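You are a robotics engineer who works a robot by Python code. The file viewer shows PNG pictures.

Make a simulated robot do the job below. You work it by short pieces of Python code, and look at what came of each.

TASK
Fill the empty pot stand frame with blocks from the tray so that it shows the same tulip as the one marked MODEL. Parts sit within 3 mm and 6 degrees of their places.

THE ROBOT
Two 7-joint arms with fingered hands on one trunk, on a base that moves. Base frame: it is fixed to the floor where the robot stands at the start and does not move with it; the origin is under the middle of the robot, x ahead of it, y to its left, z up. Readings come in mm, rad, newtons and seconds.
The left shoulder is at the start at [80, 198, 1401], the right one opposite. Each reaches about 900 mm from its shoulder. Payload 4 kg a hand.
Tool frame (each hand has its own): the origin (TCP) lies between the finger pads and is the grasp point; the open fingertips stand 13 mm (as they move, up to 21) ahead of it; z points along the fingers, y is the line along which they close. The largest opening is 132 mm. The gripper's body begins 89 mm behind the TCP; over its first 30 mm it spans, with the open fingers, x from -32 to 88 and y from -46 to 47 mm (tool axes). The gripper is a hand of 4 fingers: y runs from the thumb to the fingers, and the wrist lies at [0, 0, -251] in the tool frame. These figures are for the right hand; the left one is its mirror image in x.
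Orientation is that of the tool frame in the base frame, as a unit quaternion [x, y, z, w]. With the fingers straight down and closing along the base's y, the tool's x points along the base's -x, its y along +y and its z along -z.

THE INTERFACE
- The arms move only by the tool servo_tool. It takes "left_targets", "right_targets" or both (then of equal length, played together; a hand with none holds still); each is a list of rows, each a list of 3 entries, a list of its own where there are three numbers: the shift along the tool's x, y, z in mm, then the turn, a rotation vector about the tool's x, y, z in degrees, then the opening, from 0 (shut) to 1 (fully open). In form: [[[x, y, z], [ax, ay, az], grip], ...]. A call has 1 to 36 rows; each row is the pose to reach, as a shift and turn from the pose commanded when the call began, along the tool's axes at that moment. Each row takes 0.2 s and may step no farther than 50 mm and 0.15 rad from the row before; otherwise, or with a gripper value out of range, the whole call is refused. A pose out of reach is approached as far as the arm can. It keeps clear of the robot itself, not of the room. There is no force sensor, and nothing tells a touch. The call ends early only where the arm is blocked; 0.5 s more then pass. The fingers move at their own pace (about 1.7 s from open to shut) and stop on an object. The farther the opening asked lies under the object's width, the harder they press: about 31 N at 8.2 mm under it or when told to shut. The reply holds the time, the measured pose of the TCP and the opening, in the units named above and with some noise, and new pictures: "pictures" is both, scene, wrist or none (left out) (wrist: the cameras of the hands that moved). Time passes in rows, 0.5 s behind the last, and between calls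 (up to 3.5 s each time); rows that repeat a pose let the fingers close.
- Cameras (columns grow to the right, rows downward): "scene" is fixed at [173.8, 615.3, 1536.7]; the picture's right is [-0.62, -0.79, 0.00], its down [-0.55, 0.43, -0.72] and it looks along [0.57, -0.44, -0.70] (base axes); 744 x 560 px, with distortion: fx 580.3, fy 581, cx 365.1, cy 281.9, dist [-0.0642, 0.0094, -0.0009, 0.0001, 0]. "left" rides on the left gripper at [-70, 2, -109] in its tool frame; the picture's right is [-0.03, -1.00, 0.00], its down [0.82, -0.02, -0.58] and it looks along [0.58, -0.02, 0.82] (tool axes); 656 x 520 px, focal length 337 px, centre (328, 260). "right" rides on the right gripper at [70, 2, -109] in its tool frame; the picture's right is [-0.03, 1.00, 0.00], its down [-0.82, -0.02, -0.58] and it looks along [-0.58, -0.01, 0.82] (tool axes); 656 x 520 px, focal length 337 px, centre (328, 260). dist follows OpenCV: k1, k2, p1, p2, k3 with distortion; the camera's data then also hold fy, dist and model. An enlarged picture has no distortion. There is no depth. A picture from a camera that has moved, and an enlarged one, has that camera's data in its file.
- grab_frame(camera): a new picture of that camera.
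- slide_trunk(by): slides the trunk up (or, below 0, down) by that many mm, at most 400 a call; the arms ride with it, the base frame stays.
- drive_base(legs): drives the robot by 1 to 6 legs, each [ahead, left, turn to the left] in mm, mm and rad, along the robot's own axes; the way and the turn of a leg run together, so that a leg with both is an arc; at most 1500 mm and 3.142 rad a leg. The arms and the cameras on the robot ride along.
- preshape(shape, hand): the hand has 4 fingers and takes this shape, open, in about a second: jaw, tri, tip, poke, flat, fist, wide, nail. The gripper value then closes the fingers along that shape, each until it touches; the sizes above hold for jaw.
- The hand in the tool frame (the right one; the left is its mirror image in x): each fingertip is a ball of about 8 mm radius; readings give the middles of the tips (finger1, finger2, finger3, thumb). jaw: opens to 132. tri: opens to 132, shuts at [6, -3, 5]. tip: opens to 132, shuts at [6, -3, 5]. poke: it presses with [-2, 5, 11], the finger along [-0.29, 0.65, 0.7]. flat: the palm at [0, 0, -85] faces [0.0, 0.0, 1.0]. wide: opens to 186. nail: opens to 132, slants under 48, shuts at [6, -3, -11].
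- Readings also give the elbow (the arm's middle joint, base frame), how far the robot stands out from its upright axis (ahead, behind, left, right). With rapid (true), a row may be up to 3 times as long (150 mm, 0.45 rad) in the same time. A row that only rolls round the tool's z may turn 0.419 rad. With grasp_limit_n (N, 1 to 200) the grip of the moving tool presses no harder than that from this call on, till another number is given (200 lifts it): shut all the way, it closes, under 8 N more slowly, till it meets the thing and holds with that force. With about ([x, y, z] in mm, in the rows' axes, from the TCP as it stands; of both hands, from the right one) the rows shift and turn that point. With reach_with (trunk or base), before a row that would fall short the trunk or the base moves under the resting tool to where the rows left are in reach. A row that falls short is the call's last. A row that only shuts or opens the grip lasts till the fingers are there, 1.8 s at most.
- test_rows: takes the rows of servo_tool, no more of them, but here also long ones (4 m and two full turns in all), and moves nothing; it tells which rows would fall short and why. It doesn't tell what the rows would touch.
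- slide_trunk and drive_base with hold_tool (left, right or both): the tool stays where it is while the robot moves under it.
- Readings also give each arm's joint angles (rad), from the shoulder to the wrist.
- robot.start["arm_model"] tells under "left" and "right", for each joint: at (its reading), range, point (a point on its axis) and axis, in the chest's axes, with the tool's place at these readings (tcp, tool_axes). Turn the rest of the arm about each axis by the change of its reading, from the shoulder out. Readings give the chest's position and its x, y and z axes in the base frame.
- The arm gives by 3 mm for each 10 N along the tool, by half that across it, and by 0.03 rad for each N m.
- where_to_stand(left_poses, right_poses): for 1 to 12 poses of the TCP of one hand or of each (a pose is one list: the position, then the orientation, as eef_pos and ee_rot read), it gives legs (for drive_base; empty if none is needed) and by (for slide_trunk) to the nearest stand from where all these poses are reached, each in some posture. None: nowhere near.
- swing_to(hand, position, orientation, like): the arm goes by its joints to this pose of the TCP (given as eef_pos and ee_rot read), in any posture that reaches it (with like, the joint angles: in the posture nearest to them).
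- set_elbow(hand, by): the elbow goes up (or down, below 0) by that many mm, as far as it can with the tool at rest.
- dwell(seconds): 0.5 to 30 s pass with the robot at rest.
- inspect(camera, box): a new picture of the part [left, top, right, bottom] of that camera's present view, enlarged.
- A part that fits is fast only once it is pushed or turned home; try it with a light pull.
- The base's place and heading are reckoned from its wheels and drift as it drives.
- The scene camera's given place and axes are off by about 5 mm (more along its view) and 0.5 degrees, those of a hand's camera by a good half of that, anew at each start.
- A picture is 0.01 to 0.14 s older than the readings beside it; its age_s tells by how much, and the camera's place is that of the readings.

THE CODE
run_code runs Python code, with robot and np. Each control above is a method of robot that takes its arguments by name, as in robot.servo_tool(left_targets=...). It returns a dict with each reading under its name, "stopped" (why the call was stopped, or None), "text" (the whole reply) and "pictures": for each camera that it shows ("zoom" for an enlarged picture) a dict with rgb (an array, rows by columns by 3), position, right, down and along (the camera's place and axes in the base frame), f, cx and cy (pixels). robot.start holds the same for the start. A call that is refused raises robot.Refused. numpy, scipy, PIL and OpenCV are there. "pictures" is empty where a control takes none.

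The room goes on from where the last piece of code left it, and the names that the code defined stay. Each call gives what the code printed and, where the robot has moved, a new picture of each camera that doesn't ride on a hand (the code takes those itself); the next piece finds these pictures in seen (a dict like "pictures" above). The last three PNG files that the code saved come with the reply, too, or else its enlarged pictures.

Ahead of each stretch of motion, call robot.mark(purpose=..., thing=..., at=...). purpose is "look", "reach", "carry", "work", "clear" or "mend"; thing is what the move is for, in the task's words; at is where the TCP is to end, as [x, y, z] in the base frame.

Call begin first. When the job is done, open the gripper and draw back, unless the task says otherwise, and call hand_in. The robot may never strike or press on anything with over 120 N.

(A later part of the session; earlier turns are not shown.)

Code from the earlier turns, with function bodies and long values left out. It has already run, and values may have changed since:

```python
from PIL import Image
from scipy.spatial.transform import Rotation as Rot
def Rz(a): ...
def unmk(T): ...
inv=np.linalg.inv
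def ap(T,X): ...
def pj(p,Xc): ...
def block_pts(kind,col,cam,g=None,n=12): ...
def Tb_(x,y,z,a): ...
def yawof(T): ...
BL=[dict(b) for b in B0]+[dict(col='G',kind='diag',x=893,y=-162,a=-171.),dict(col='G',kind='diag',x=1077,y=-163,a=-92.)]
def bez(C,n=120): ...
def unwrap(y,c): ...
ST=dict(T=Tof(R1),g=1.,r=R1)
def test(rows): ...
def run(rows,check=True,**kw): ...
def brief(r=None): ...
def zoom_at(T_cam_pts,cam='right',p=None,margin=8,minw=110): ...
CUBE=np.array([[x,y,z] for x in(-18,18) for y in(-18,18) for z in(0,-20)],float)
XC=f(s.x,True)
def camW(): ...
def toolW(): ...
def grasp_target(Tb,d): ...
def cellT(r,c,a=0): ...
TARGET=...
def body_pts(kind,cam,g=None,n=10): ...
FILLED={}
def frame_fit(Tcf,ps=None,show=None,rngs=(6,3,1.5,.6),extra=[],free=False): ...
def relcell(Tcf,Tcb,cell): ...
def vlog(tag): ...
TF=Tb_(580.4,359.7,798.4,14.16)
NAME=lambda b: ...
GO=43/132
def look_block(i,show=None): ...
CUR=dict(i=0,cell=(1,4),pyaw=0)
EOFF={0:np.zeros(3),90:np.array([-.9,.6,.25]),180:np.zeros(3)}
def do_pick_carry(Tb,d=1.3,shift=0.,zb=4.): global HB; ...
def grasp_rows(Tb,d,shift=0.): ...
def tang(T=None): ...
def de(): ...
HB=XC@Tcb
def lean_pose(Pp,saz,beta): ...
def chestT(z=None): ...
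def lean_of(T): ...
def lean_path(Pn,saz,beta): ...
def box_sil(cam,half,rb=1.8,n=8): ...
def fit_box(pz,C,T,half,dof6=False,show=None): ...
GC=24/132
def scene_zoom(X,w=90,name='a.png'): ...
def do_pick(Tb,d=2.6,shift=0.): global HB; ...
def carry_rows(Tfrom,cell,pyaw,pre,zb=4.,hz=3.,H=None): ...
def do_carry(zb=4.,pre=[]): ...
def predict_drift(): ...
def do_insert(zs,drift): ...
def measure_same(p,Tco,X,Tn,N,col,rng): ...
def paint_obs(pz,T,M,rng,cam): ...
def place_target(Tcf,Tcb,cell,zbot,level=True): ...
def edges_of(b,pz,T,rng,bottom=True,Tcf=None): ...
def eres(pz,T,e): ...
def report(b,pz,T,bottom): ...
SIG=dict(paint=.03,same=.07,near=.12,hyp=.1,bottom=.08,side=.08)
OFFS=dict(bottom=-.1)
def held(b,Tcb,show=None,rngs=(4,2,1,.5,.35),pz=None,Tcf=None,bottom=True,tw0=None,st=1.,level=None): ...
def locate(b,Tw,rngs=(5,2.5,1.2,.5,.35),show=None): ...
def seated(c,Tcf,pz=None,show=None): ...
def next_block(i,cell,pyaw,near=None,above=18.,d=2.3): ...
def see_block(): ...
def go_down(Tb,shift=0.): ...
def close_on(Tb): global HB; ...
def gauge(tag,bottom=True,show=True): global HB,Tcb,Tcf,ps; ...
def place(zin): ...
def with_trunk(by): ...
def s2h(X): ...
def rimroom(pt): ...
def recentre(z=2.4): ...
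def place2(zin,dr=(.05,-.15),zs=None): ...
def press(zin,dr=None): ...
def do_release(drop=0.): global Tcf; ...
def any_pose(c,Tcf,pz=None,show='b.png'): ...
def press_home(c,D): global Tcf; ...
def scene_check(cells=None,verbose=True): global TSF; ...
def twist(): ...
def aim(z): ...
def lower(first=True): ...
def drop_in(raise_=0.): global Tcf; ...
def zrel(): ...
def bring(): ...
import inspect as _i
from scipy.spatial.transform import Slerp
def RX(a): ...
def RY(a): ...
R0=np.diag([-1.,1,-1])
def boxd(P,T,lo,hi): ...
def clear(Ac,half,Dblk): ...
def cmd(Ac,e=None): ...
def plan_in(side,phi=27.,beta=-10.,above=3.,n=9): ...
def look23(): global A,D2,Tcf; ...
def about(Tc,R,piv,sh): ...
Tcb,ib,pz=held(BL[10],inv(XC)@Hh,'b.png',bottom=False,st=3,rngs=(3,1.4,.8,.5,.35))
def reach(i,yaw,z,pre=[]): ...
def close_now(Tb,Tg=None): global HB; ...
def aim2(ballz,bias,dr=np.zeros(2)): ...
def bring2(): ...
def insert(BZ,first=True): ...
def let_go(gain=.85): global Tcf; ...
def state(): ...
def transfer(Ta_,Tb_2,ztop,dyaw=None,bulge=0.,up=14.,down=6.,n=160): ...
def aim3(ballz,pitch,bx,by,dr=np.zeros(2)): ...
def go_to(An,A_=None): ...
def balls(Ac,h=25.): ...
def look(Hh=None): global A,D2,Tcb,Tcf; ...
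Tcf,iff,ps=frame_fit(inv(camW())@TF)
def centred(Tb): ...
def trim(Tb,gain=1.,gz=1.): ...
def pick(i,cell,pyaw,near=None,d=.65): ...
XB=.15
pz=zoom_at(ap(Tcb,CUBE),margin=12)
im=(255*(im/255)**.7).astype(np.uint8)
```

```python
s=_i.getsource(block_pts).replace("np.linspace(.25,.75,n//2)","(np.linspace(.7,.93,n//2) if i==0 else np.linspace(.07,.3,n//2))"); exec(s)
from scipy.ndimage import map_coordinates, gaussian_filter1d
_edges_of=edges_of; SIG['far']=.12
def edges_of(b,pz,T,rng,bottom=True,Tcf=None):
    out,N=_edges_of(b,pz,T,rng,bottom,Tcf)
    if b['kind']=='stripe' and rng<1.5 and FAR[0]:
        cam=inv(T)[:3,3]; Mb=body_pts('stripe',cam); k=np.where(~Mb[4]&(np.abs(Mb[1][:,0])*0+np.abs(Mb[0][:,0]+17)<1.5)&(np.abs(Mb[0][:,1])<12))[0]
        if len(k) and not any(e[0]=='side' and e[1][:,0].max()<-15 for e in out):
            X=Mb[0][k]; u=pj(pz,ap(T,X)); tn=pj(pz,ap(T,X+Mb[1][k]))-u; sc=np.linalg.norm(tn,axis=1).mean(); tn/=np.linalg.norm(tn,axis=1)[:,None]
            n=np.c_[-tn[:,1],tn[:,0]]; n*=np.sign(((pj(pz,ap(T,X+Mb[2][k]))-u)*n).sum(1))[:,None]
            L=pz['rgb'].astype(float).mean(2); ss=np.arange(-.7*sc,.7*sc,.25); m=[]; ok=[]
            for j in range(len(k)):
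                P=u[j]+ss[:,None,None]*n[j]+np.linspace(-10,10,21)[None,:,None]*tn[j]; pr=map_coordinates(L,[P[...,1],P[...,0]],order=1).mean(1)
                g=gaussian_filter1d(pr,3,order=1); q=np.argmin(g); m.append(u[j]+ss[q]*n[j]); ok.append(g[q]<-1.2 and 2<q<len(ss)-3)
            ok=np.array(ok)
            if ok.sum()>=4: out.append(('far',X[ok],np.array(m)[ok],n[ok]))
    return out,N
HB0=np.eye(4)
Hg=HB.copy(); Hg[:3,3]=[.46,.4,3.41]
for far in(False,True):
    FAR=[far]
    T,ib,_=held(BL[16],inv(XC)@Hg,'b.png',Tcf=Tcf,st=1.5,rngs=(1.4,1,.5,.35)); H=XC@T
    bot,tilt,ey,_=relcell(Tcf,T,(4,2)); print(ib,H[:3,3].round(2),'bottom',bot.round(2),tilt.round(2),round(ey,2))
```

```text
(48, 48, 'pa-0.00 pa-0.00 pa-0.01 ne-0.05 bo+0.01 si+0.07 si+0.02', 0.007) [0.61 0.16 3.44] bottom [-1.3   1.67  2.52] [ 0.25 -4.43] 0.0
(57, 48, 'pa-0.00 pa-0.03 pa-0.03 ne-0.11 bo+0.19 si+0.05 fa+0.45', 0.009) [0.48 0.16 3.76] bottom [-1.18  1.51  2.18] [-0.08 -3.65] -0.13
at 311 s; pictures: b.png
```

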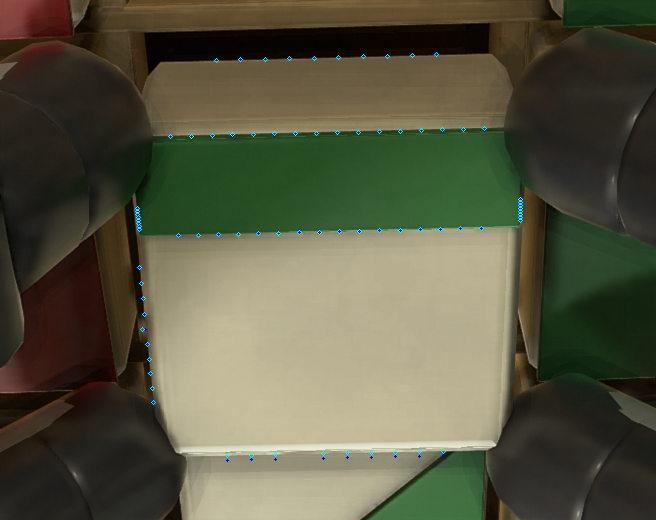

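```python
FAR=[False]; HB=Hg.copy()
Tcb,ib,_=held(BL[16],inv(XC)@Hg,'b.png',Tcf=Tcf,st=1.5,rngs=(1.4,1,.5,.35)); HB=XC@Tcb; ST['st']=state()
def gauge(tag,show=False):
    global Tcf,Tcb,HB,ps
    i,cell=CUR['i'],CUR['cell']
    Tcf,iff,ps=frame_fit(inv(camW())@TF)
    Tcb,ib,pz=held(BL[i],inv(XC)@HB,'b.png',Tcf=Tcf,st=.6,rngs=(1.4,1,.5,.35)); HB=XC@Tcb
    bot,tilt,ey,D=relcell(Tcf,Tcb,cell)
    print(tag,'bottom',bot.round(2),'tilt',tilt.round(2),'yaw',round(ey,2),'| in tool',HB[:3,3].round(2),ib,'| frame',unmk(camW()@Tcf)[[0,1,2,5]].round(1),iff); vlog(f'{i} {tag}')
    assert ib[0]>.6*ib[1] and ib[3]<.05 and max(iff[2][:2])<.17
    return bot,tilt,ey
dr=np.array([.3,-.3])
run([(aim2(21.3,.1,dr),GC),(aim2(20.2,.3,dr),GC)],check=False); gauge('low'); ST['st']=state(); brief()
```

```text
low corners [[-19.3, -16.28, 1.21], [16.7, -16.27, 1.05]] high corners [[-19.3, 19.61, 3.99], [16.7, 19.63, 3.84]] tips z [21.6 21.5 21.5 21.4]
low bottom [-0.08  0.13  1.12] tilt [-0.18 -4.54] yaw -0.13 | in tool [0.5  0.15 3.64] (48, 48, 'pa-0.00 pa-0.02 pa-0.02 ne-0.06 bo+0.01 si+0.12 si+0.12', 0.01) | frame [581.5 360.6 798.3  14.3] (87, 0.017, [0.11, 0.09, 0.1, 0.08, 0.06, 0.05])
16 low actual-cmd [-2.29  0.71 -0.31 -0.13  0.15 -0.1 ]
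   low corners [[17.88, -17.86, -0.25], [-18.12, -17.77, -0.36]] high corners [[17.96, 18.03, 2.6], [-18.04, 18.12, 2.5]] tips z [20.4 20.3 20.3 20.2]
t 311.3 pos [539.3, 367.6, 823.9] err [-0.1 -0.6 -0.1] w 32.2 tips [[17.8, 23.0, 4.7], [-18.3, 24.6, 4.6], [-17.7, -22.7, 5.0], [17.7, -22.7, 4.5]] q [-0.278, 0.361, 0.269, 0.894, 2.555, 1.848, 0.592] trunk [252.5, -108.2, 1396.6]
at 311 s; pictures: scene, b.png
```

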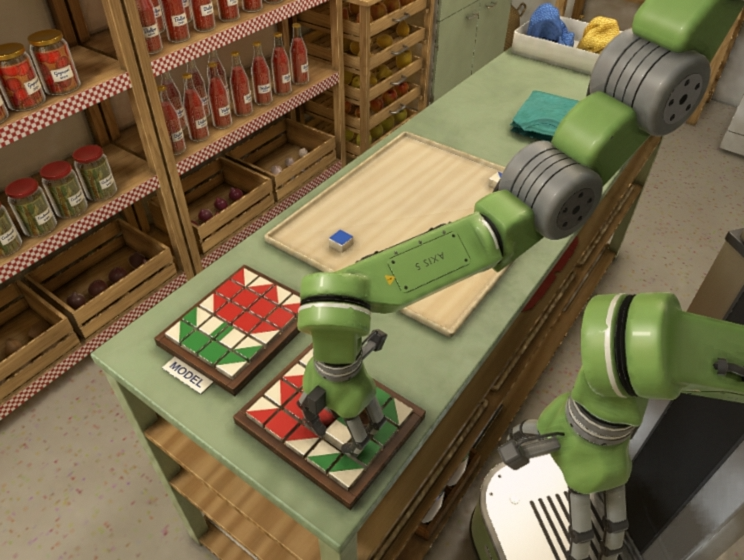

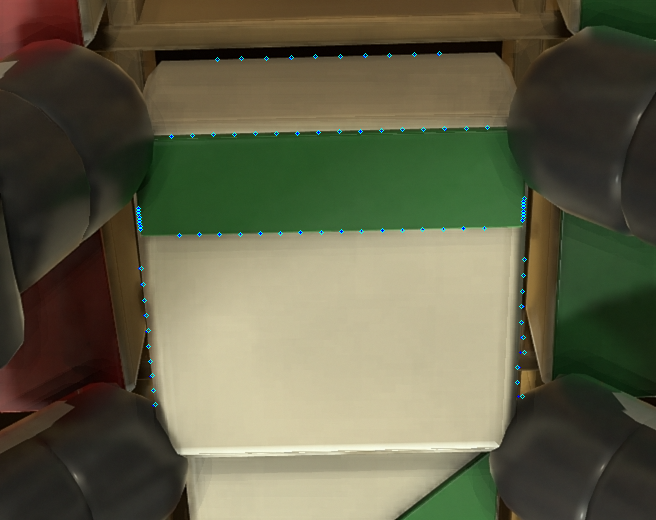

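```python
T=ST['T'].copy(); T[:3,3]+=TF[:3,:3]@np.array([.05,-.35,-.3])
run([(T,GC),(T,GC)],check=False,grasp_limit_n=2); gauge('in'); ST['st']=state(); brief()
```

```text
in bottom [-0.05  0.06  1.01] tilt [-0.07 -4.7 ] yaw 0.17 | in tool [0.54 0.18 3.76] (48, 48, 'pa-0.00 pa-0.02 pa-0.01 ne-0.07 bo+0.02 si+0.10 si+0.12', 0.009) | frame [581.4 360.6 798.4  14.3] (87, 0.016, [0.11, 0.09, 0.1, 0.08, 0.06, 0.05])
16 in actual-cmd [-2.24  0.98 -0.   -0.1   0.12 -0.09]
   low corners [[-18.0, -17.93, -0.5], [18.0, -17.82, -0.45]] high corners [[-18.11, 17.95, 2.46], [17.89, 18.05, 2.51]] tips z [20.4 20.3 20.3 20.2]
t 312.2 pos [539.4, 367.6, 824.0] err [-0.1 -0.3  0.3] w 33.2 tips [[17.7, 23.9, 5.1], [-18.3, 24.6, 4.6], [-18.0, -24.1, 4.7], [17.7, -23.7, 5.1]] q [-0.278, 0.361, 0.271, 0.894, 2.555, 1.848, 0.59] trunk [252.3, -108.2, 1396.6]
at 312 s; pictures: scene, b.png
```

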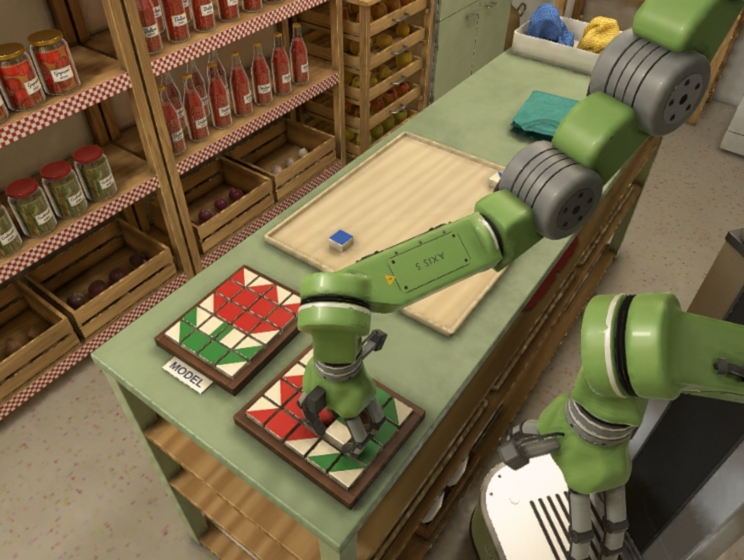

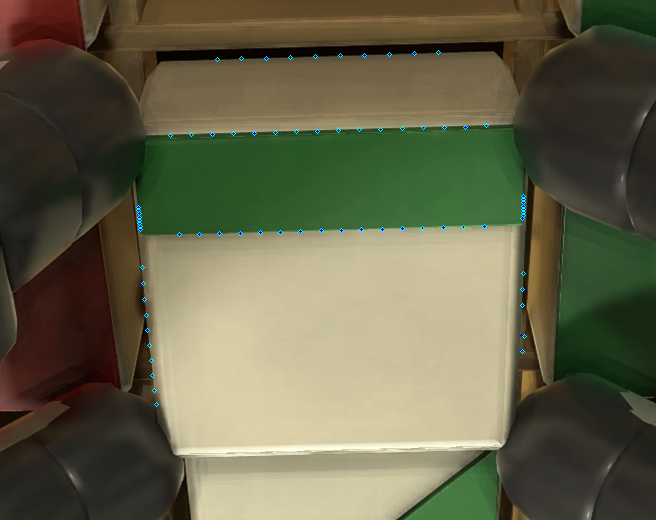

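```python
T=ST['T'].copy(); T[:3,3]+=TF[:3,:3]@np.array([0,-.35,0])
run([(T,GC)],check=False); gauge('in'); ST['st']=state(); brief()
cs,bz,lowdir=ST['st']
if cs[:2,2].max()<-.3 and (cs[2:,:2]@-lowdir).max()<17.9 and np.abs(cs[:,0]).max()<18.4:
    D,flat=drop_in(); brief()
```

```text
in bottom [ 1.03 -1.42  1.18] tilt [ 0.02 -4.39] yaw 0.03 | in tool [0.57 0.05 3.81] (48, 48, 'pa-0.01 pa-0.01 pa-0.02 ne-0.09 bo-0.02 si+0.13 si+0.12', 0.01) | frame [580.3 359.6 798.2  14.2] (90, 0.013, [0.1, 0.09, 0.09, 0.07, 0.05, 0.05])
16 in actual-cmd [-1.25 -0.01  0.23 -0.14  0.14 -0.09]
   low corners [[-16.96, -19.38, -0.19], [19.04, -19.36, -0.2]] high corners [[-16.98, 16.52, 2.57], [19.02, 16.54, 2.56]] tips z [20.6 20.5 20.5 20.4]
t 312.9 pos [539.0, 366.7, 824.1] err [-0.6 -0.8  0.4] w 33.4 tips [[17.7, 23.9, 5.1], [-18.3, 24.6, 4.6], [-18.0, -24.1, 4.7], [17.7, -23.7, 5.1]] q [-0.274, 0.356, 0.272, 0.899, 2.553, 1.852, 0.586] trunk [252.5, -108.1, 1396.6]
at 313 s; pictures: scene, b.png
```

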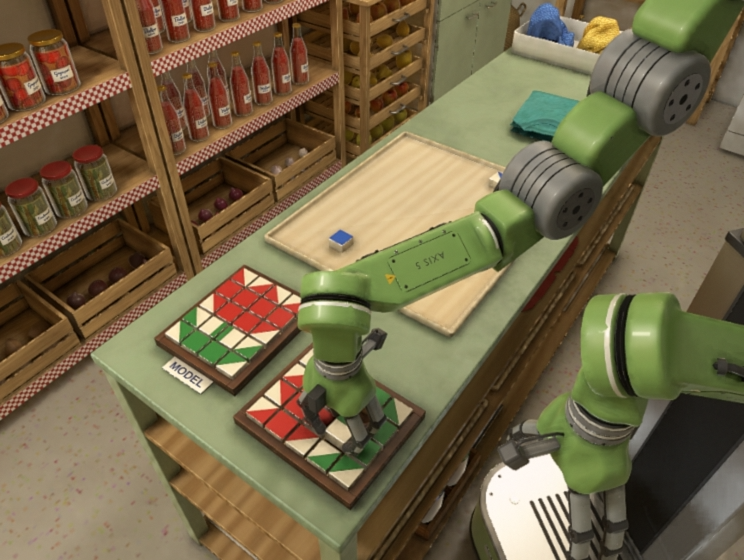

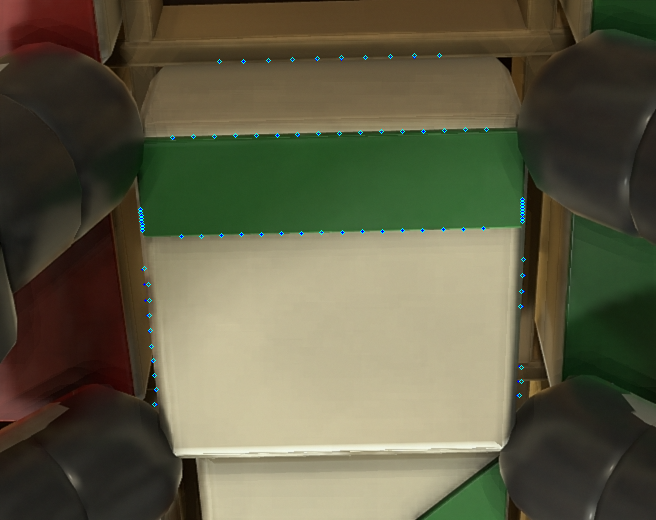

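```python
T=ST['T'].copy(); T[:3,3]+=TF[:3,:3]@np.array([-.65,.7,0])
run([(T,GC)],check=False); gauge('in'); ST['st']=state(); brief()
```

```text
in bottom [ 0.41 -0.58  1.13] tilt [ 0.24 -4.72] yaw -0.13 | in tool [ 0.58 -0.05  3.81] (48, 48, 'pa+0.00 pa-0.02 pa-0.03 ne-0.06 bo+0.04 si+0.17 si+0.11', 0.007) | frame [580.6 360.5 798.2  14.3] (88, 0.015, [0.1, 0.09, 0.09, 0.07, 0.05, 0.04])
16 in actual-cmd [-1.26  0.02  0.16 -0.11  0.02 -0.13]
   low corners [[18.36, -18.55, -0.43], [-17.64, -18.48, -0.27]] high corners [[18.45, 17.33, 2.54], [-17.55, 17.4, 2.69]] tips z [20.5 20.5 20.4 20.4]
t 313.3 pos [539.2, 366.4, 822.8] err [ 0.4 -1.7 -0.9] w 33.6 tips [[17.7, 23.9, 5.1], [-18.3, 24.6, 4.6], [-18.0, -24.1, 4.7], [17.7, -23.7, 5.1]] q [-0.276, 0.358, 0.271, 0.897, 2.553, 1.848, 0.592] trunk [252.3, -108.5, 1396.6]
at 313 s; pictures: scene, b.png
```

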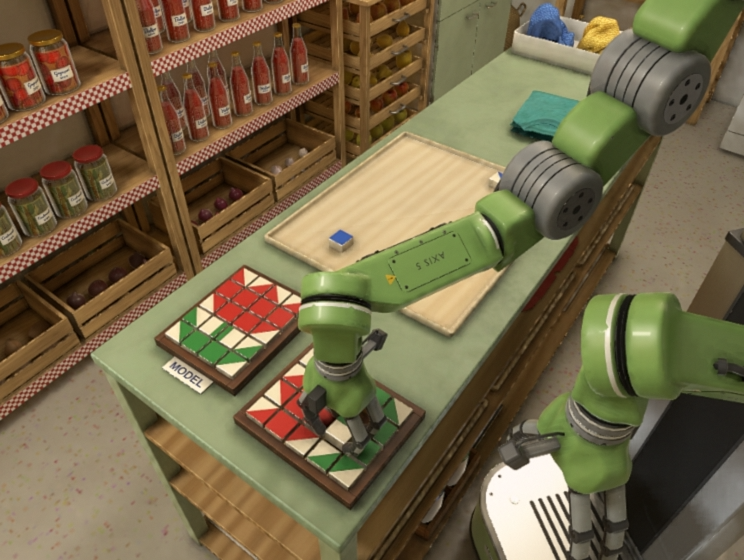

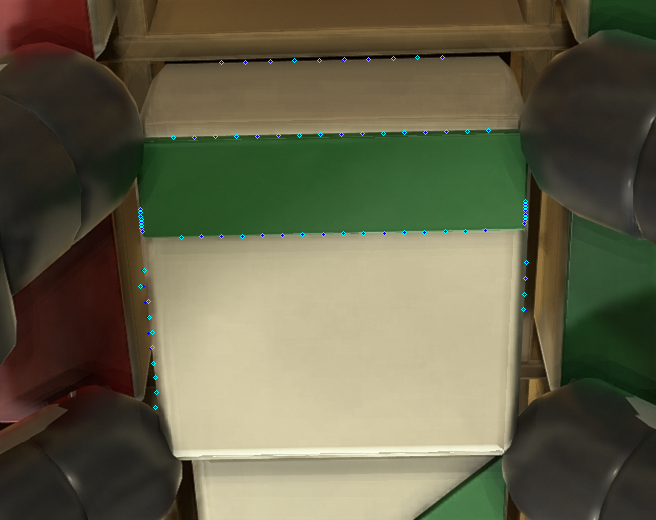

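```python
T=ST['T'].copy(); T[:3,3]+=TF[:3,:3]@np.array([-.42,.27,0]); T2=T.copy(); T2[2,3]-=.65
run([(T,GC),(T2,GC)],check=False); gauge('in'); ST['st']=state(); brief()
cs,bz,lowdir=ST['st']
if cs[:2,2].max()<-.5 and (cs[2:,:2]@-lowdir).max()<17.9 and np.abs(cs[:,0]).max()<18.35 and (cs[:2,:2]@lowdir).max()<18.6:
    D,flat=drop_in(); brief()
```

```text
in bottom [-0.21 -0.32  1.1 ] tilt [ 0.1  -4.79] yaw -0.15 | in tool [ 0.56 -0.03  3.82] (48, 48, 'pa-0.00 pa-0.02 pa-0.02 ne-0.06 bo+0.01 si+0.15 si+0.11', 0.008) | frame [581.  360.1 797.2  14.3] (88, 0.016, [0.11, 0.09, 0.1, 0.08, 0.06, 0.05])
16 in actual-cmd [-1.48 -0.03  0.8  -0.1   0.01 -0.15]
   low corners [[17.74, -18.3, -0.44], [-18.26, -18.21, -0.37]] high corners [[17.84, 17.57, 2.57], [-18.16, 17.66, 2.64]] tips z [20.5 20.5 20.4 20.4]
t 313.9 pos [537.2, 367.0, 822.7] err [-1.1 -1.2 -0.4] w 33.6 tips [[17.7, 23.9, 5.1], [-18.3, 24.6, 4.6], [-18.0, -24.1, 4.7], [17.7, -23.7, 5.1]] q [-0.279, 0.36, 0.271, 0.897, 2.553, 1.848, 0.593] trunk [252.3, -108.6, 1396.6]
at 314 s; pictures: scene, b.png
```

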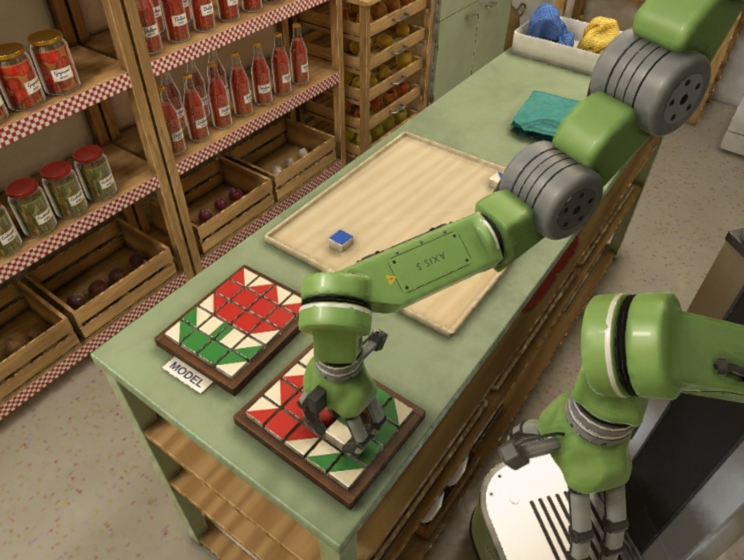

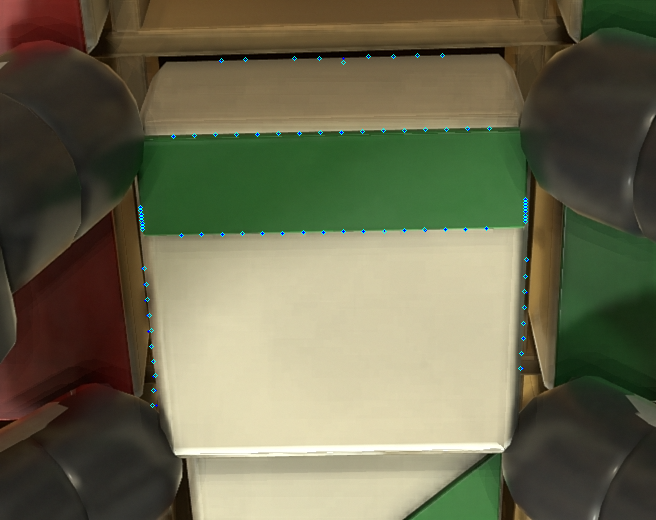

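```python
D,flat=drop_in(); brief()
```

```text
(48, 48, 'pa-0.00 pa-0.01 pa-0.01 ne-0.04 si+0.08 si+0.06', 0.008) top middle [-0.41 -2.96 14.94] normal tilt [ -0.2 -16.3] yaw 0.7
[[17.4, 14.5, 20.2], [17.8, -20.0, 9.9], [-18.6, 14.1, 19.9], [-18.2, -20.4, 9.7], [17.4, 20.4, 0.3], [17.9, -14.1, -9.9], [-18.6, 20.0, 0.1], [-18.1, -14.5, -10.1]]
NOT FLAT
t 315.7 pos [536.9, 367.2, 822.7] err [-1.4 -1.  -0.4] w 42.6 tips [[17.7, 28.7, 4.4], [-17.6, 28.9, 4.8], [-18.4, -28.8, 5.0], [18.7, -28.9, 4.4]] q [-0.279, 0.36, 0.271, 0.897, 2.555, 1.848, 0.592] trunk [252.2, -108.4, 1396.6]
at 316 s; pictures: scene, a.png, b.png
```

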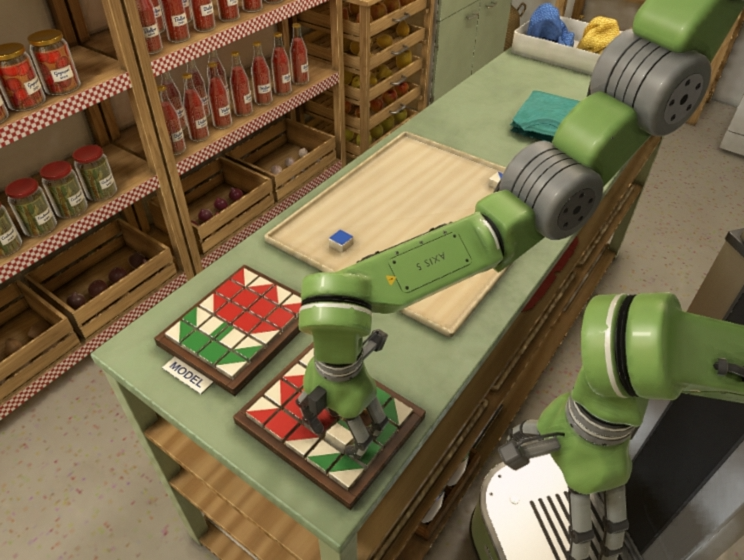

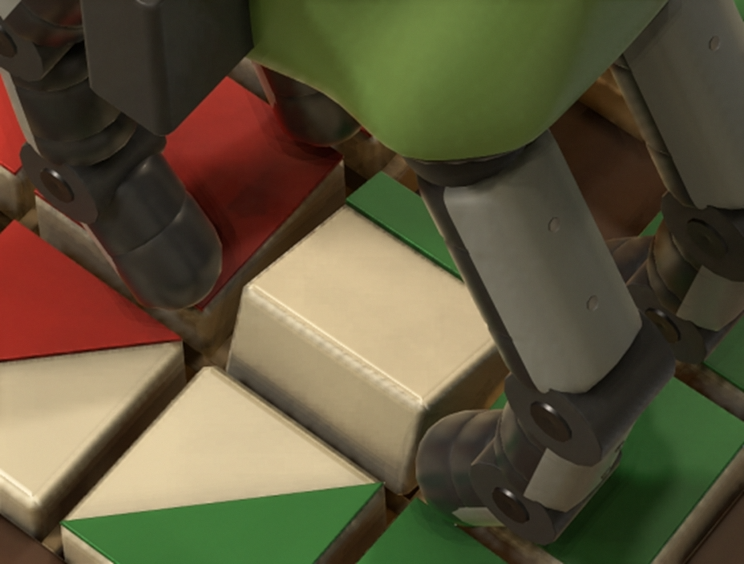

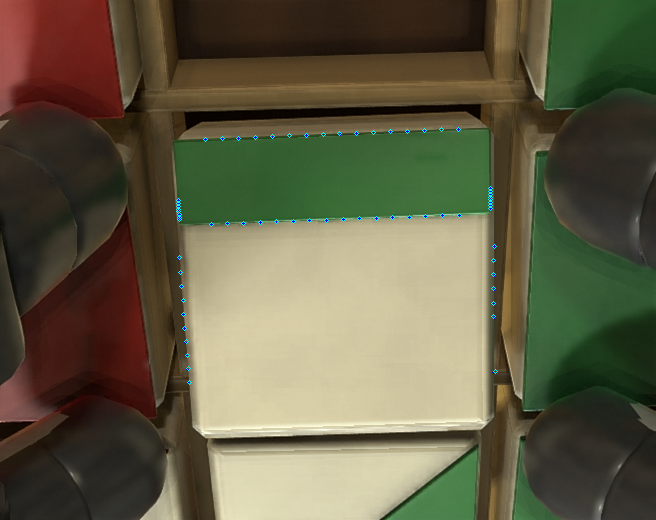

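```python
CELL=(4,2); C0=cellT(*CELL); A=inv(Tcf@C0)@inv(XC); D2=D.copy(); Dn=D@Tb_(0,0,0,-TARGET[CELL][2])
def gaps(Ac,half,Dblk):
    """gaps to seated blocks (nails, links), to ribs, to the loose block; per finger"""
    out=[]
    for sx in(-1,1):
        for sy in(1,-1):
            c=np.array([sx*18,sy*half,5.]); ax=np.array([0,sy*np.sin(.7),-np.cos(.7)])
            P=ap(Ac,[c+ax*h for h in(0,8,16,24)]); Nl=ap(Ac,[c+[dx,sy*2.9,8.97] for dx in(-6.3,0,6.3)])
            def both(T,lo,hi):
                q=ap(inv(T),Nl); ins=np.minimum(q-np.array(lo),np.array(hi)-q).min(1)
                return min(boxd(P,T,lo,hi).min()-8,np.where(ins>0,-ins,boxd(Nl,T,lo,hi)).min())
            g1=min(both(inv(C0)@cellT(*c_),[-18,-18,-9],[18,18,11.05]) for c_ in FILLED if c_!=CELL)
            g2=min(both(np.eye(4),[-60,y-1.35,-9],[60,y+1.35,0]) for y in(-60,-20,20,60))
            out.append([g1,g2,both(Dblk,[-18,-18,-20.6],[18,18,0])])
    return np.round(out,1)
Dj=np.eye(4); Dj[:3,:3]=RX(15.1); Dj[:3,3]=[-.4,-3.9,14.85]; m=np.array([-18.,0,5])
def hand_at(Dblk,w,beta,phi,u=0.):
    An=np.eye(4); An[:3,:3]=RX(beta)@RY(phi)@R0; An[:3,3]=ap(Dblk,[0,u,w])-An[:3,:3]@m; return An
for beta,phi,w in [(16.3,29,-1.6),(15.1,28,-1.3),(16.5,28,-1.3)]:
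    An=hand_at(Dj,w,beta,phi); print(beta,phi,w,'balls',balls(An,25).round(1).tolist(),'w',ap(inv(Dj),balls(An,25)[:2])[:,2].round(1))
    print(' closed',gaps(An,25,Dj).tolist()); print(' open',gaps(An,29.3,Dn).tolist())
```

```text
16.3 29 -1.6 balls [[-0.4, 20.5, 20.3], [-0.4, -27.5, 6.3], [-31.9, 15.6, 37.1], [-31.9, -32.4, 23.0]] w [-1.1 -2.1]
 closed [[-0.4, 11.8, -1.0], [6.9, 0.8, -1.0], [16.4, 27.4, 14.2], [0.7, 15.9, 13.7]]
 open [[0.8, 13.8, 2.3], [4.2, 3.4, 4.3], [17.6, 28.9, 15.3], [-0.5, 18.2, 16.4]]
15.1 28 -1.3 balls [[-0.4, 20.6, 20.1], [-0.4, -27.7, 7.1], [-32.2, 16.2, 36.4], [-32.2, -32.1, 23.4]] w [-1.3 -1.3]
 closed [[-0.7, 11.4, -1.0], [7.8, 1.5, -1.0], [15.6, 26.7, 14.0], [1.1, 16.2, 14.0]]
 open [[0.4, 13.5, 2.3], [4.8, 4.1, 4.2], [16.7, 28.2, 15.1], [-0.0, 18.5, 16.6]]
16.5 28 -1.3 balls [[-0.4, 20.4, 20.7], [-0.4, -27.5, 6.5], [-32.2, 15.6, 36.9], [-32.2, -32.3, 22.7]] w [-0.7 -1.9]
 closed [[0.0, 12.1, -1.0], [7.3, 1.0, -1.0], [16.3, 27.3, 14.3], [0.4, 15.7, 13.7]]
 open [[1.3, 14.1, 2.3], [4.2, 3.6, 4.3], [17.5, 28.8, 15.4], [-0.8, 18.0, 16.3]]
at 316 s; pictures: none, as the robot has not moved
```

```python
BETA,PHI,WW=16.,30.,-1.5
At=hand_at(Dj,WW+2.5,BETA,PHI,u=.3); Ms=ap(A,m); Mt=ap(At,m); nb=Dj[:3,2]
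Pn=bez([Ms,Ms+[0,0,30],Mt+nb*38,Mt],200); s_=np.r_[0,np.cumsum(np.linalg.norm(np.diff(Pn,axis=0),axis=1))]; s_/=s_[-1]
sl=Slerp([0,1],Rot.from_matrix([A[:3,:3],At[:3,:3]])); print(np.degrees((sl(1)*sl(0).inv()).magnitude()))
ws=np.r_[0,np.cumsum([.45,.9]+[1]*10+[.85,.5,.15,0])]; ws/=ws[-1]; n=len(ws)
us=np.interp(np.arange(n),[0,1,2,n-5,n-3,n-2,n-1],[.1,.2,.27,.62,.8,.92,1])
As_=[]
for u,w in zip(us,ws):
    An=np.eye(4); An[:3,:3]=sl(min(w,1)).as_matrix(); An[:3,3]=np.array([np.interp(u,s_,Pn[:,k]) for k in range(3)])-An[:3,:3]@m; As_.append(An)
    print(ap(An,m).round(1),gaps(An,29.3,Dn).min(0))
eC=np.array([-1.4,.3,.3])
rows=[(cmd(An,eC),GO) for An in As_]
fut=[(cmd(hand_at(Dj,WW,b_,PHI),eC),GC) for b_ in(16,12,8)]
print(test(rows+fut)[:400])
```

```text
90.77808432287934
[-0.6 16.5 26.5] [ 6.5 17.6  5.1]
[-0.6 15.  32.4] [11.7 22.7  8.2]
[-0.6 13.1 36.3] [14.1 25.5 10.8]
[-0.6 11.9 38. ] [14.3 27.1 11.8]
[-0.6 10.5 39.7] [14.5 28.9 12.7]
[-0.6  8.9 41.1] [14.7 27.9 13.6]
[-0.6  7.1 42.2] [14.6 27.6 14. ]
[-0.5  5.1 42.9] [14.4 26.5 13.7]
[-0.5  3.  43.2] [13.8 25.  13.5]
[-0.5  0.9 42.8] [13.6 23.8 13.5]
[-0.5 -1.  41.8] [13.8 22.7 13.4]
[-0.5 -2.6 40.4] [15.1 21.8 13.5]
[-0.5 -3.8 38.6] [17.3 21.1 13.9]
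[-0.4 -5.5 33.4] [16.4 18.2 12.2]
[-0.4 -5.8 27.9] [12.7 15.   9. ]
[-0.4 -5.  20.7] [7.5 9.2 4.4]
[-0.4 -3.9 15.9] [2.8 5.2 2.7]
right hand would fall short: row 12, 13, 14, 15, 16, 17, 18, 19, 20 (row 12: joint 5 at its end (1 is at the shoulder); short by 1.0 mm and 0.105 rad; another posture of the arm reaches the last pose; with reach_with the robot looks for a place from which the rows are in reach)
at 316 s; pictures: scene
```

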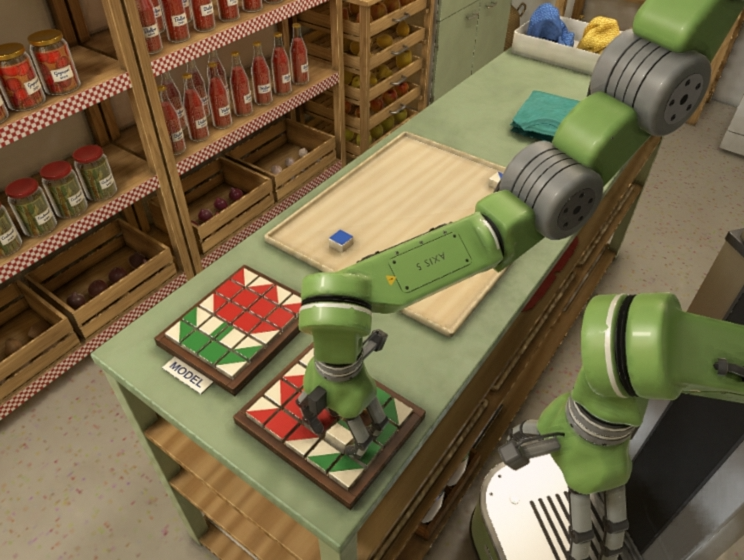

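```python
def hand_at(Dblk,w,beta,phi,u=0.):
    An=np.eye(4); An[:3,:3]=RX(beta)@RY(-phi)@RB; An[:3,3]=ap(Dblk,[0,u,w])-An[:3,:3]@m; return An
def way_in():
    At=hand_at(Dj,WW+2.5,BETA,PHI,u=.3); Ms=ap(A,m); Mt=ap(At,m); nb=Dj[:3,2]
    Pn=bez([Ms,Ms+[0,0,27],Mt+nb*34,Mt],200); s_=np.r_[0,np.cumsum(np.linalg.norm(np.diff(Pn,axis=0),axis=1))]; s_/=s_[-1]
    sl=Slerp([0,1],Rot.from_matrix([A[:3,:3],At[:3,:3]])); ang=(sl(1)*sl(0).inv()).magnitude(); k=int(np.ceil(ang/.145-2.85))
    ws=np.r_[0,np.cumsum([.45,.9]+[1]*k+[.85,.5,.15,0])]; ws/=ws[-1]; n=len(ws)
    us=np.interp(np.arange(n),[0,1,2,n-5,n-3,n-2,n-1],[.1,.2,.27,.62,.8,.92,1]); out=[]
    for u,w in zip(us,ws):
        An=np.eye(4); An[:3,:3]=sl(min(w,1)).as_matrix(); An[:3,3]=np.array([np.interp(u,s_,Pn[:,k]) for k in range(3)])-An[:3,:3]@m; out.append(An)
    return out
for RB,m in [(R0,np.array([18.,0,5])),(Rz(180)@R0,np.array([-18.,0,5]))]:
    As_=way_in(); rows=[(cmd(An,eC),GO) for An in As_]
    fut=[(cmd(hand_at(Dj,WW,b_,PHI),eC),GC) for b_ in(16,12,8)]
    print(m,len(rows),np.array([gaps(An,29.3,Dn).min(0) for An in As_]).min(1),'wrist',ap(rows[-1][0],[0,0,-251]).round(0)); print(test(rows+fut)[:400])
print(ST['r']['left_eef_pos'],ST['r']['left_elbow'] if 'left_elbow' in ST['r'] else list(ST['r'].keys()))
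```

```text
[18.  0.  5.] 17 [ 4.7  7.1 10.3 12.1 14.4 13.9 14.1 13.8 12.  10.5 10.9 12.  12.1  9.7
  7.   3.8  2.7] wrist [ 445.  276. 1036.]
every row is in reach
[-18.   0.   5.] 16 [ 4.9  7.6  9.8 10.7 11.4 12.2 12.2 11.6 10.9 11.  11.2 11.9 10.8  8.2
  4.2  2.7] wrist [ 445.  276. 1036.]
every row is in reach
[263.5, 279.5, 949.3] [97.0, 31.3, 1132.5]
at 316 s; pictures: scene
```

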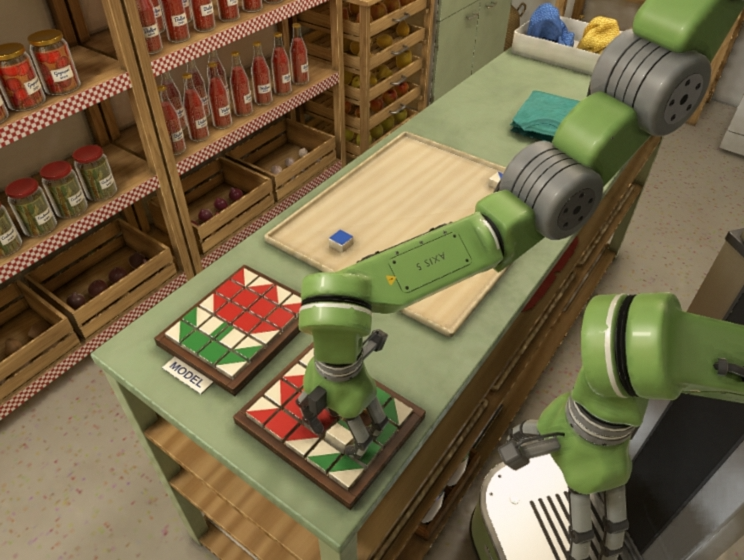

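```python
rows=[(cmd(An,np.array([-1.,.2,0])),GO) for An in As_]
robot.mark(purpose='mend',thing=NAME(BL[16]),at=rows[-1][0][:3,3].round(1).tolist())
run(rows); brief()
def look(Hh=None,st=4):
    global Tcf,D2,A,Tcb,Dn
    Tcf,iff,ps=frame_fit(inv(camW())@TF); A=inv(Tcf@C0)@inv(XC)
    scene_zoom(ap(TF,C0[:3,3]+[0,0,11]),w=90)
    g=Tcf@C0@D2 if Hh is None else inv(XC)@Hh
    Tcb,ib,pz=held(BL[CUR['i']],g,'b.png',Tcf=Tcf,bottom=False,st=st,rngs=(2,1.4,1.4,.8,.5,.35)); D2=inv(Tcf@C0)@Tcb; Dn=D2@Tb_(0,0,0,-TARGET[CELL][2])
    print('frame',unmk(camW()@Tcf)[[0,1,2,5]].round(1),iff,ib,'top',D2[:3,3].round(2),'tilt',np.degrees(D2[:2,2]).round(1),'yaw',round(unwrap(yawof(D2)*4,0)/4,2))
    print('bottom corners',ap(Dn,[[x,y,-20.6] for x in(18,-18) for y in(18,-18)]).round(2).tolist())
    print('tips',balls(A).round(1).tolist(),'in block',ap(inv(Dn),balls(A)[:2]).round(1).tolist())
look(st=1.)
```

```text
t 319.2 pos [553.0, 365.7, 827.5] err [1.1 0.6 0.4] w 42.9 tips [[18.3, 30.1, 4.5], [-17.3, 30.2, 5.4], [-17.9, -29.9, 5.3], [18.4, -29.7, 4.8]] q [-0.48, -0.033, 0.417, 1.141, 2.238, 1.414, -0.419] trunk [252.4, -107.9, 1396.8]
frame [580.5 359.  797.6  14.4] (93, 0.011, [0.05, 0.05, 0.03, 0.06, 0.03, 0.02]) (48, 48, 'ne+0.09 pa-0.03 ne+0.05 pa+0.01 si-0.08 si+0.05 si+0.13', 0.008) top [-0.36 -3.1  15.36] tilt [  0.1 -16.3] yaw 0.84
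bottom corners [[17.34, 20.26, 0.77], [17.85, -14.25, -9.47], [-18.66, 19.76, 0.69], [-18.15, -14.75, -9.55]]
tips [[-1.1, -27.3, 10.4], [-1.1, 20.8, 23.9], [30.1, -32.2, 27.8], [30.0, 15.9, 41.3]] in block [[-1.1, -24.6, 2.1], [-0.4, 25.3, 1.4]]
at 319 s; pictures: scene, a.png, b.png
```

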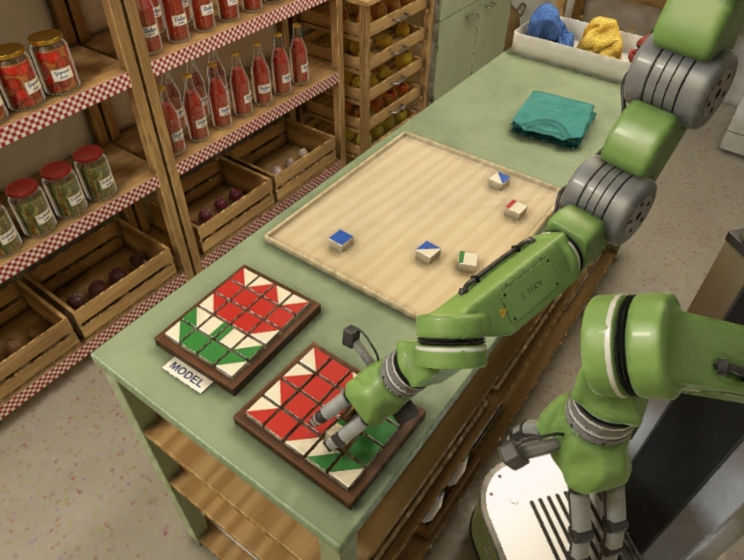

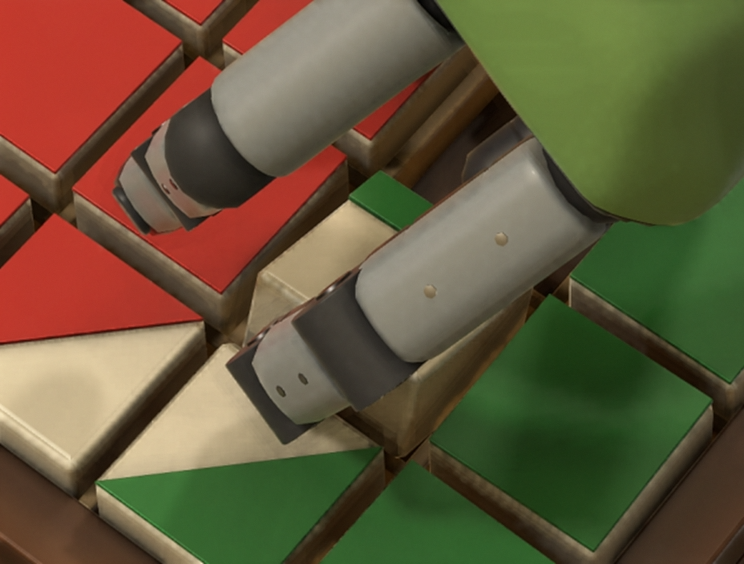

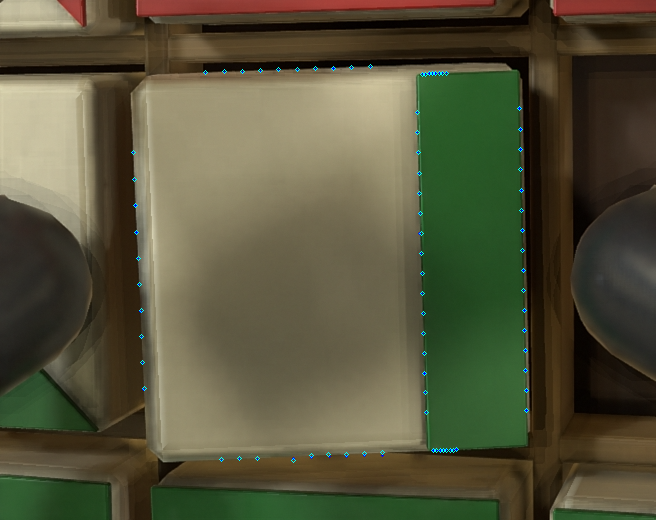

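```python
dM=ap(Dj,[0,0,-1.5])-ap(A,m); print(dM)
T=ST['T'].copy(); T[:3,3]+=TF[:3,:3]@dM
robot.mark(purpose='mend',thing=NAME(BL[16]),at=T[:3,3].round(1).tolist())
run([(T,GO),(T,GO),(T,GC),(T,GC)],check=False,grasp_limit_n=5); brief(); look(st=1.5)
```

```text
[ 0.69171632 -0.2318281  -3.74631868]
t 321.3 pos [551.7, 364.6, 824.7] err [-0.9 -0.5  1.3] w 25.2 tips [[17.8, 16.6, 4.3], [-18.2, 22.4, 6.5], [-17.7, -25.9, 5.9], [18.3, -17.7, 4.9]] q [-0.478, -0.033, 0.41, 1.14, 2.243, 1.4, -0.407] trunk [252.2, -108.4, 1396.8]
frame [580.4 359.1 798.   14.2] (95, 0.009, [0.06, 0.05, 0.03, 0.06, 0.04, 0.02]) (45, 48, 'ne+0.05 pa-0.03 ne-0.00 pa+0.00 si-0.00 si+0.19', 0.008) top [-0.72 -3.2  15.47] tilt [ -0.3 -16.4] yaw 0.38
bottom corners [[17.27, 20.03, 1.02], [17.5, -14.45, -9.31], [-18.73, 19.87, 0.78], [-18.5, -14.62, -9.55]]
tips [[-0.8, -27.9, 6.6], [-0.8, 20.2, 20.3], [30.4, -32.8, 23.9], [30.3, 15.2, 37.7]] in block [[-0.2, -26.2, -1.4], [0.0, 23.8, -2.0]]
at 321 s; pictures: scene, a.png, b.png
```

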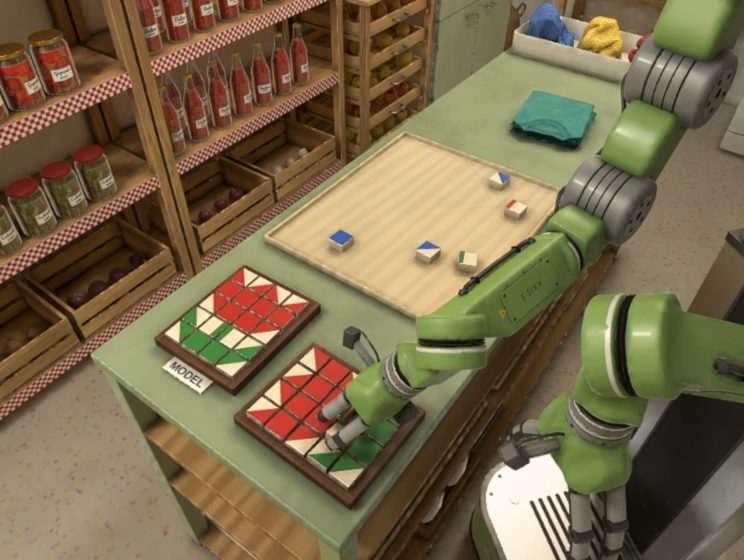

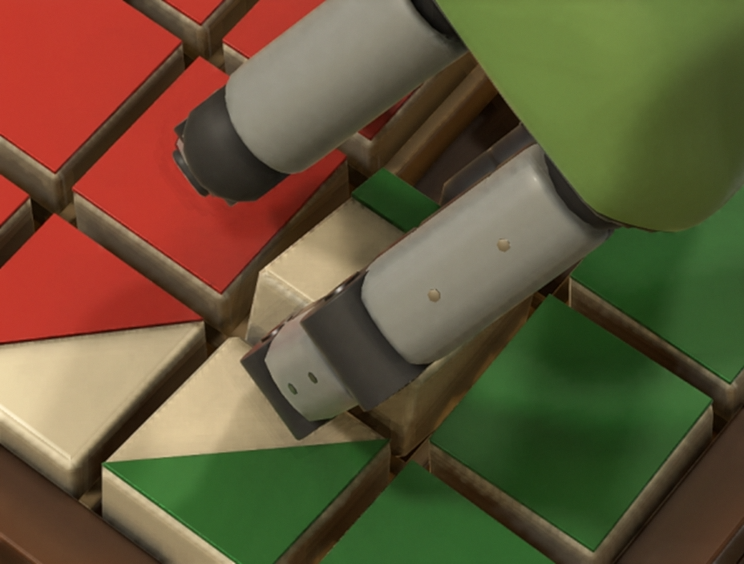

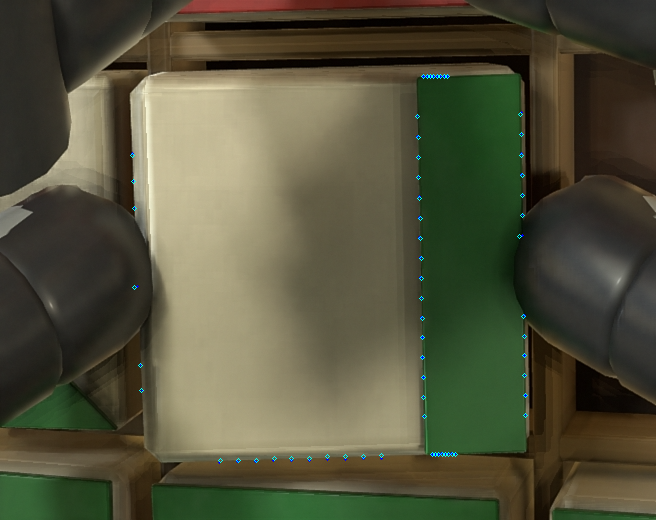

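```python
Hh=inv(A)@D2
def block_at(theta,ye,ze,x=-.15):
    Bn=np.eye(4); Bn[:3,:3]=RX(theta); Bn[:3,3]=np.array([x,ye,ze])-Bn[:3,:3]@[0,18,-20.6]; return Bn
rows=[]
for th,ye,ze,x in [(14.5,19.6,1.7,-.5),(11,18.55,1.9,-.3),(8,17.85,1.9,-.15)]:
    An=block_at(th,ye,ze,x)@inv(Dn)@A; rows.append((go_to(An),GC)); print(balls(An)[:2].round(1).tolist(),gaps(An,25,block_at(th,ye,ze,x))[:,:2].tolist())
robot.mark(purpose='mend',thing=NAME(BL[16]),at=rows[-1][0][:3,3].round(1).tolist())
run(rows); brief(); look(Hh,st=3)
```

```text
[[-0.7, -28.0, 9.2], [-0.5, 20.6, 21.1]] [[7.6, 3.3], [0.2, 12.1], [4.1, 18.9], [17.5, 28.5]]
[[-0.5, -28.5, 12.3], [-0.3, 20.7, 21.2]] [[10.2, 6.2], [-0.0, 11.8], [7.5, 21.8], [17.5, 28.6]]
[[-0.4, -28.6, 14.7], [-0.1, 21.0, 21.1]] [[12.1, 8.4], [-0.4, 11.3], [10.2, 24.0], [17.3, 28.4]]
t 322.4 pos [551.8, 367.2, 829.4] err [-0.9  0.   1.3] w 24.6 tips [[18.1, 20.2, 5.1], [-17.5, 24.6, 6.0], [-18.1, -23.4, 5.7], [17.7, -19.4, 5.1]] q [-0.492, 0.079, 0.424, 1.012, 2.169, 1.574, -0.531] trunk [252.1, -108.1, 1396.8]
frame [580.4 358.3 796.5  14.3] (89, 0.017, [0.07, 0.07, 0.04, 0.08, 0.05, 0.03]) (44, 48, 'ne+0.07 pa-0.02 ne+0.02 pa+0.01 si-0.02 si+0.01 si+0.10', 0.009) top [ 0.66 -3.37 19.35] tilt [ 0.3 -8.1] yaw 0.1
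bottom corners [[18.51, 17.4, 1.4], [18.57, -18.24, -3.68], [-17.49, 17.31, 1.6], [-17.43, -18.33, -3.48]]
tips [[-0.0, -27.8, 15.3], [0.1, 21.8, 21.4], [31.2, -30.2, 33.1], [31.3, 19.5, 39.3]] in block [[-0.7, -24.8, -0.6], [-0.5, 25.2, -1.5]]
at 323 s; pictures: scene, a.png, b.png
```

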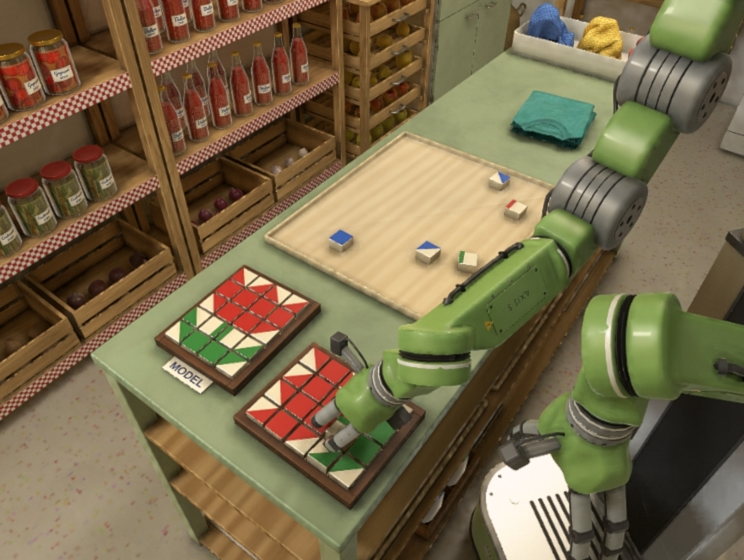

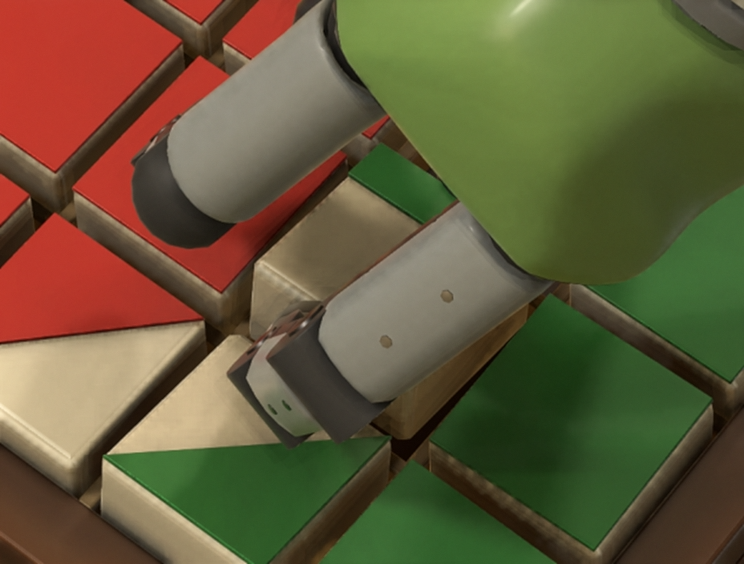

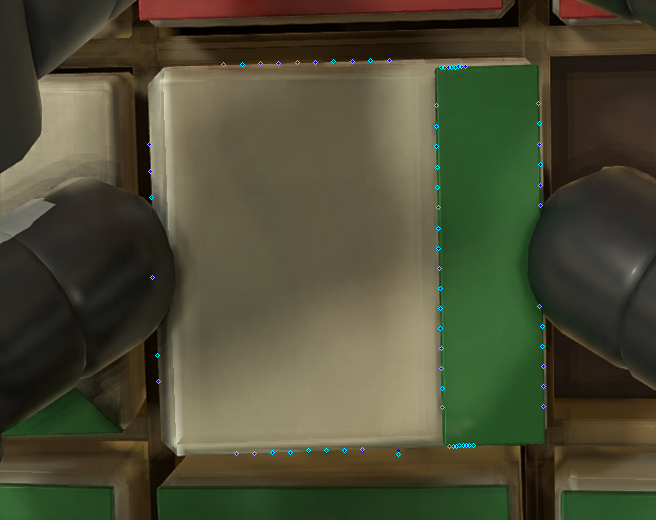

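```python
D,flat=drop_in(); brief()
D41=any_pose((4,1),Tcf,show='c.png')
```

```text
(48, 48, 'ne+0.15 pa-0.02 ne+0.24 pa+0.01 si-0.15 si+0.04 si+0.08', 0.011) top middle [-0.31 -3.83 15.6 ] normal tilt [  0.  -12.8] yaw 0.0
[[17.7, 13.7, 19.6], [17.7, -21.4, 11.6], [-18.3, 13.7, 19.6], [-18.3, -21.4, 11.6], [17.7, 18.3, -0.6], [17.7, -16.7, -8.6], [-18.3, 18.3, -0.5], [-18.3, -16.8, -8.6]]
NOT FLAT
t 324.0 pos [552.4, 367.6, 828.6] err [-0.3  0.4  0.5] w 42.2 tips [[17.8, 29.2, 5.6], [-18.1, 29.0, 5.4], [-17.2, -26.4, 4.7], [18.0, -30.2, 4.5]] q [-0.49, 0.079, 0.422, 1.011, 2.168, 1.574, -0.532] trunk [252.4, -108.0, 1396.8]
(13, 48, 'hy+0.00 pa+0.00 pa+0.00', 0.004) top middle [-0.86  0.78 10.06] normal tilt [-0.2 -1.5] yaw -0.3
[[17.2, 18.7, 10.6], [17.0, -17.3, 9.7], [-18.8, 18.9, 10.4], [-19.0, -17.1, 9.5], [17.3, 19.2, -10.1], [17.1, -16.8, -11.0], [-18.7, 19.4, -10.2], [-18.9, -16.6, -11.2]]
at 324 s; pictures: scene, a.png, b.png, c.png
```

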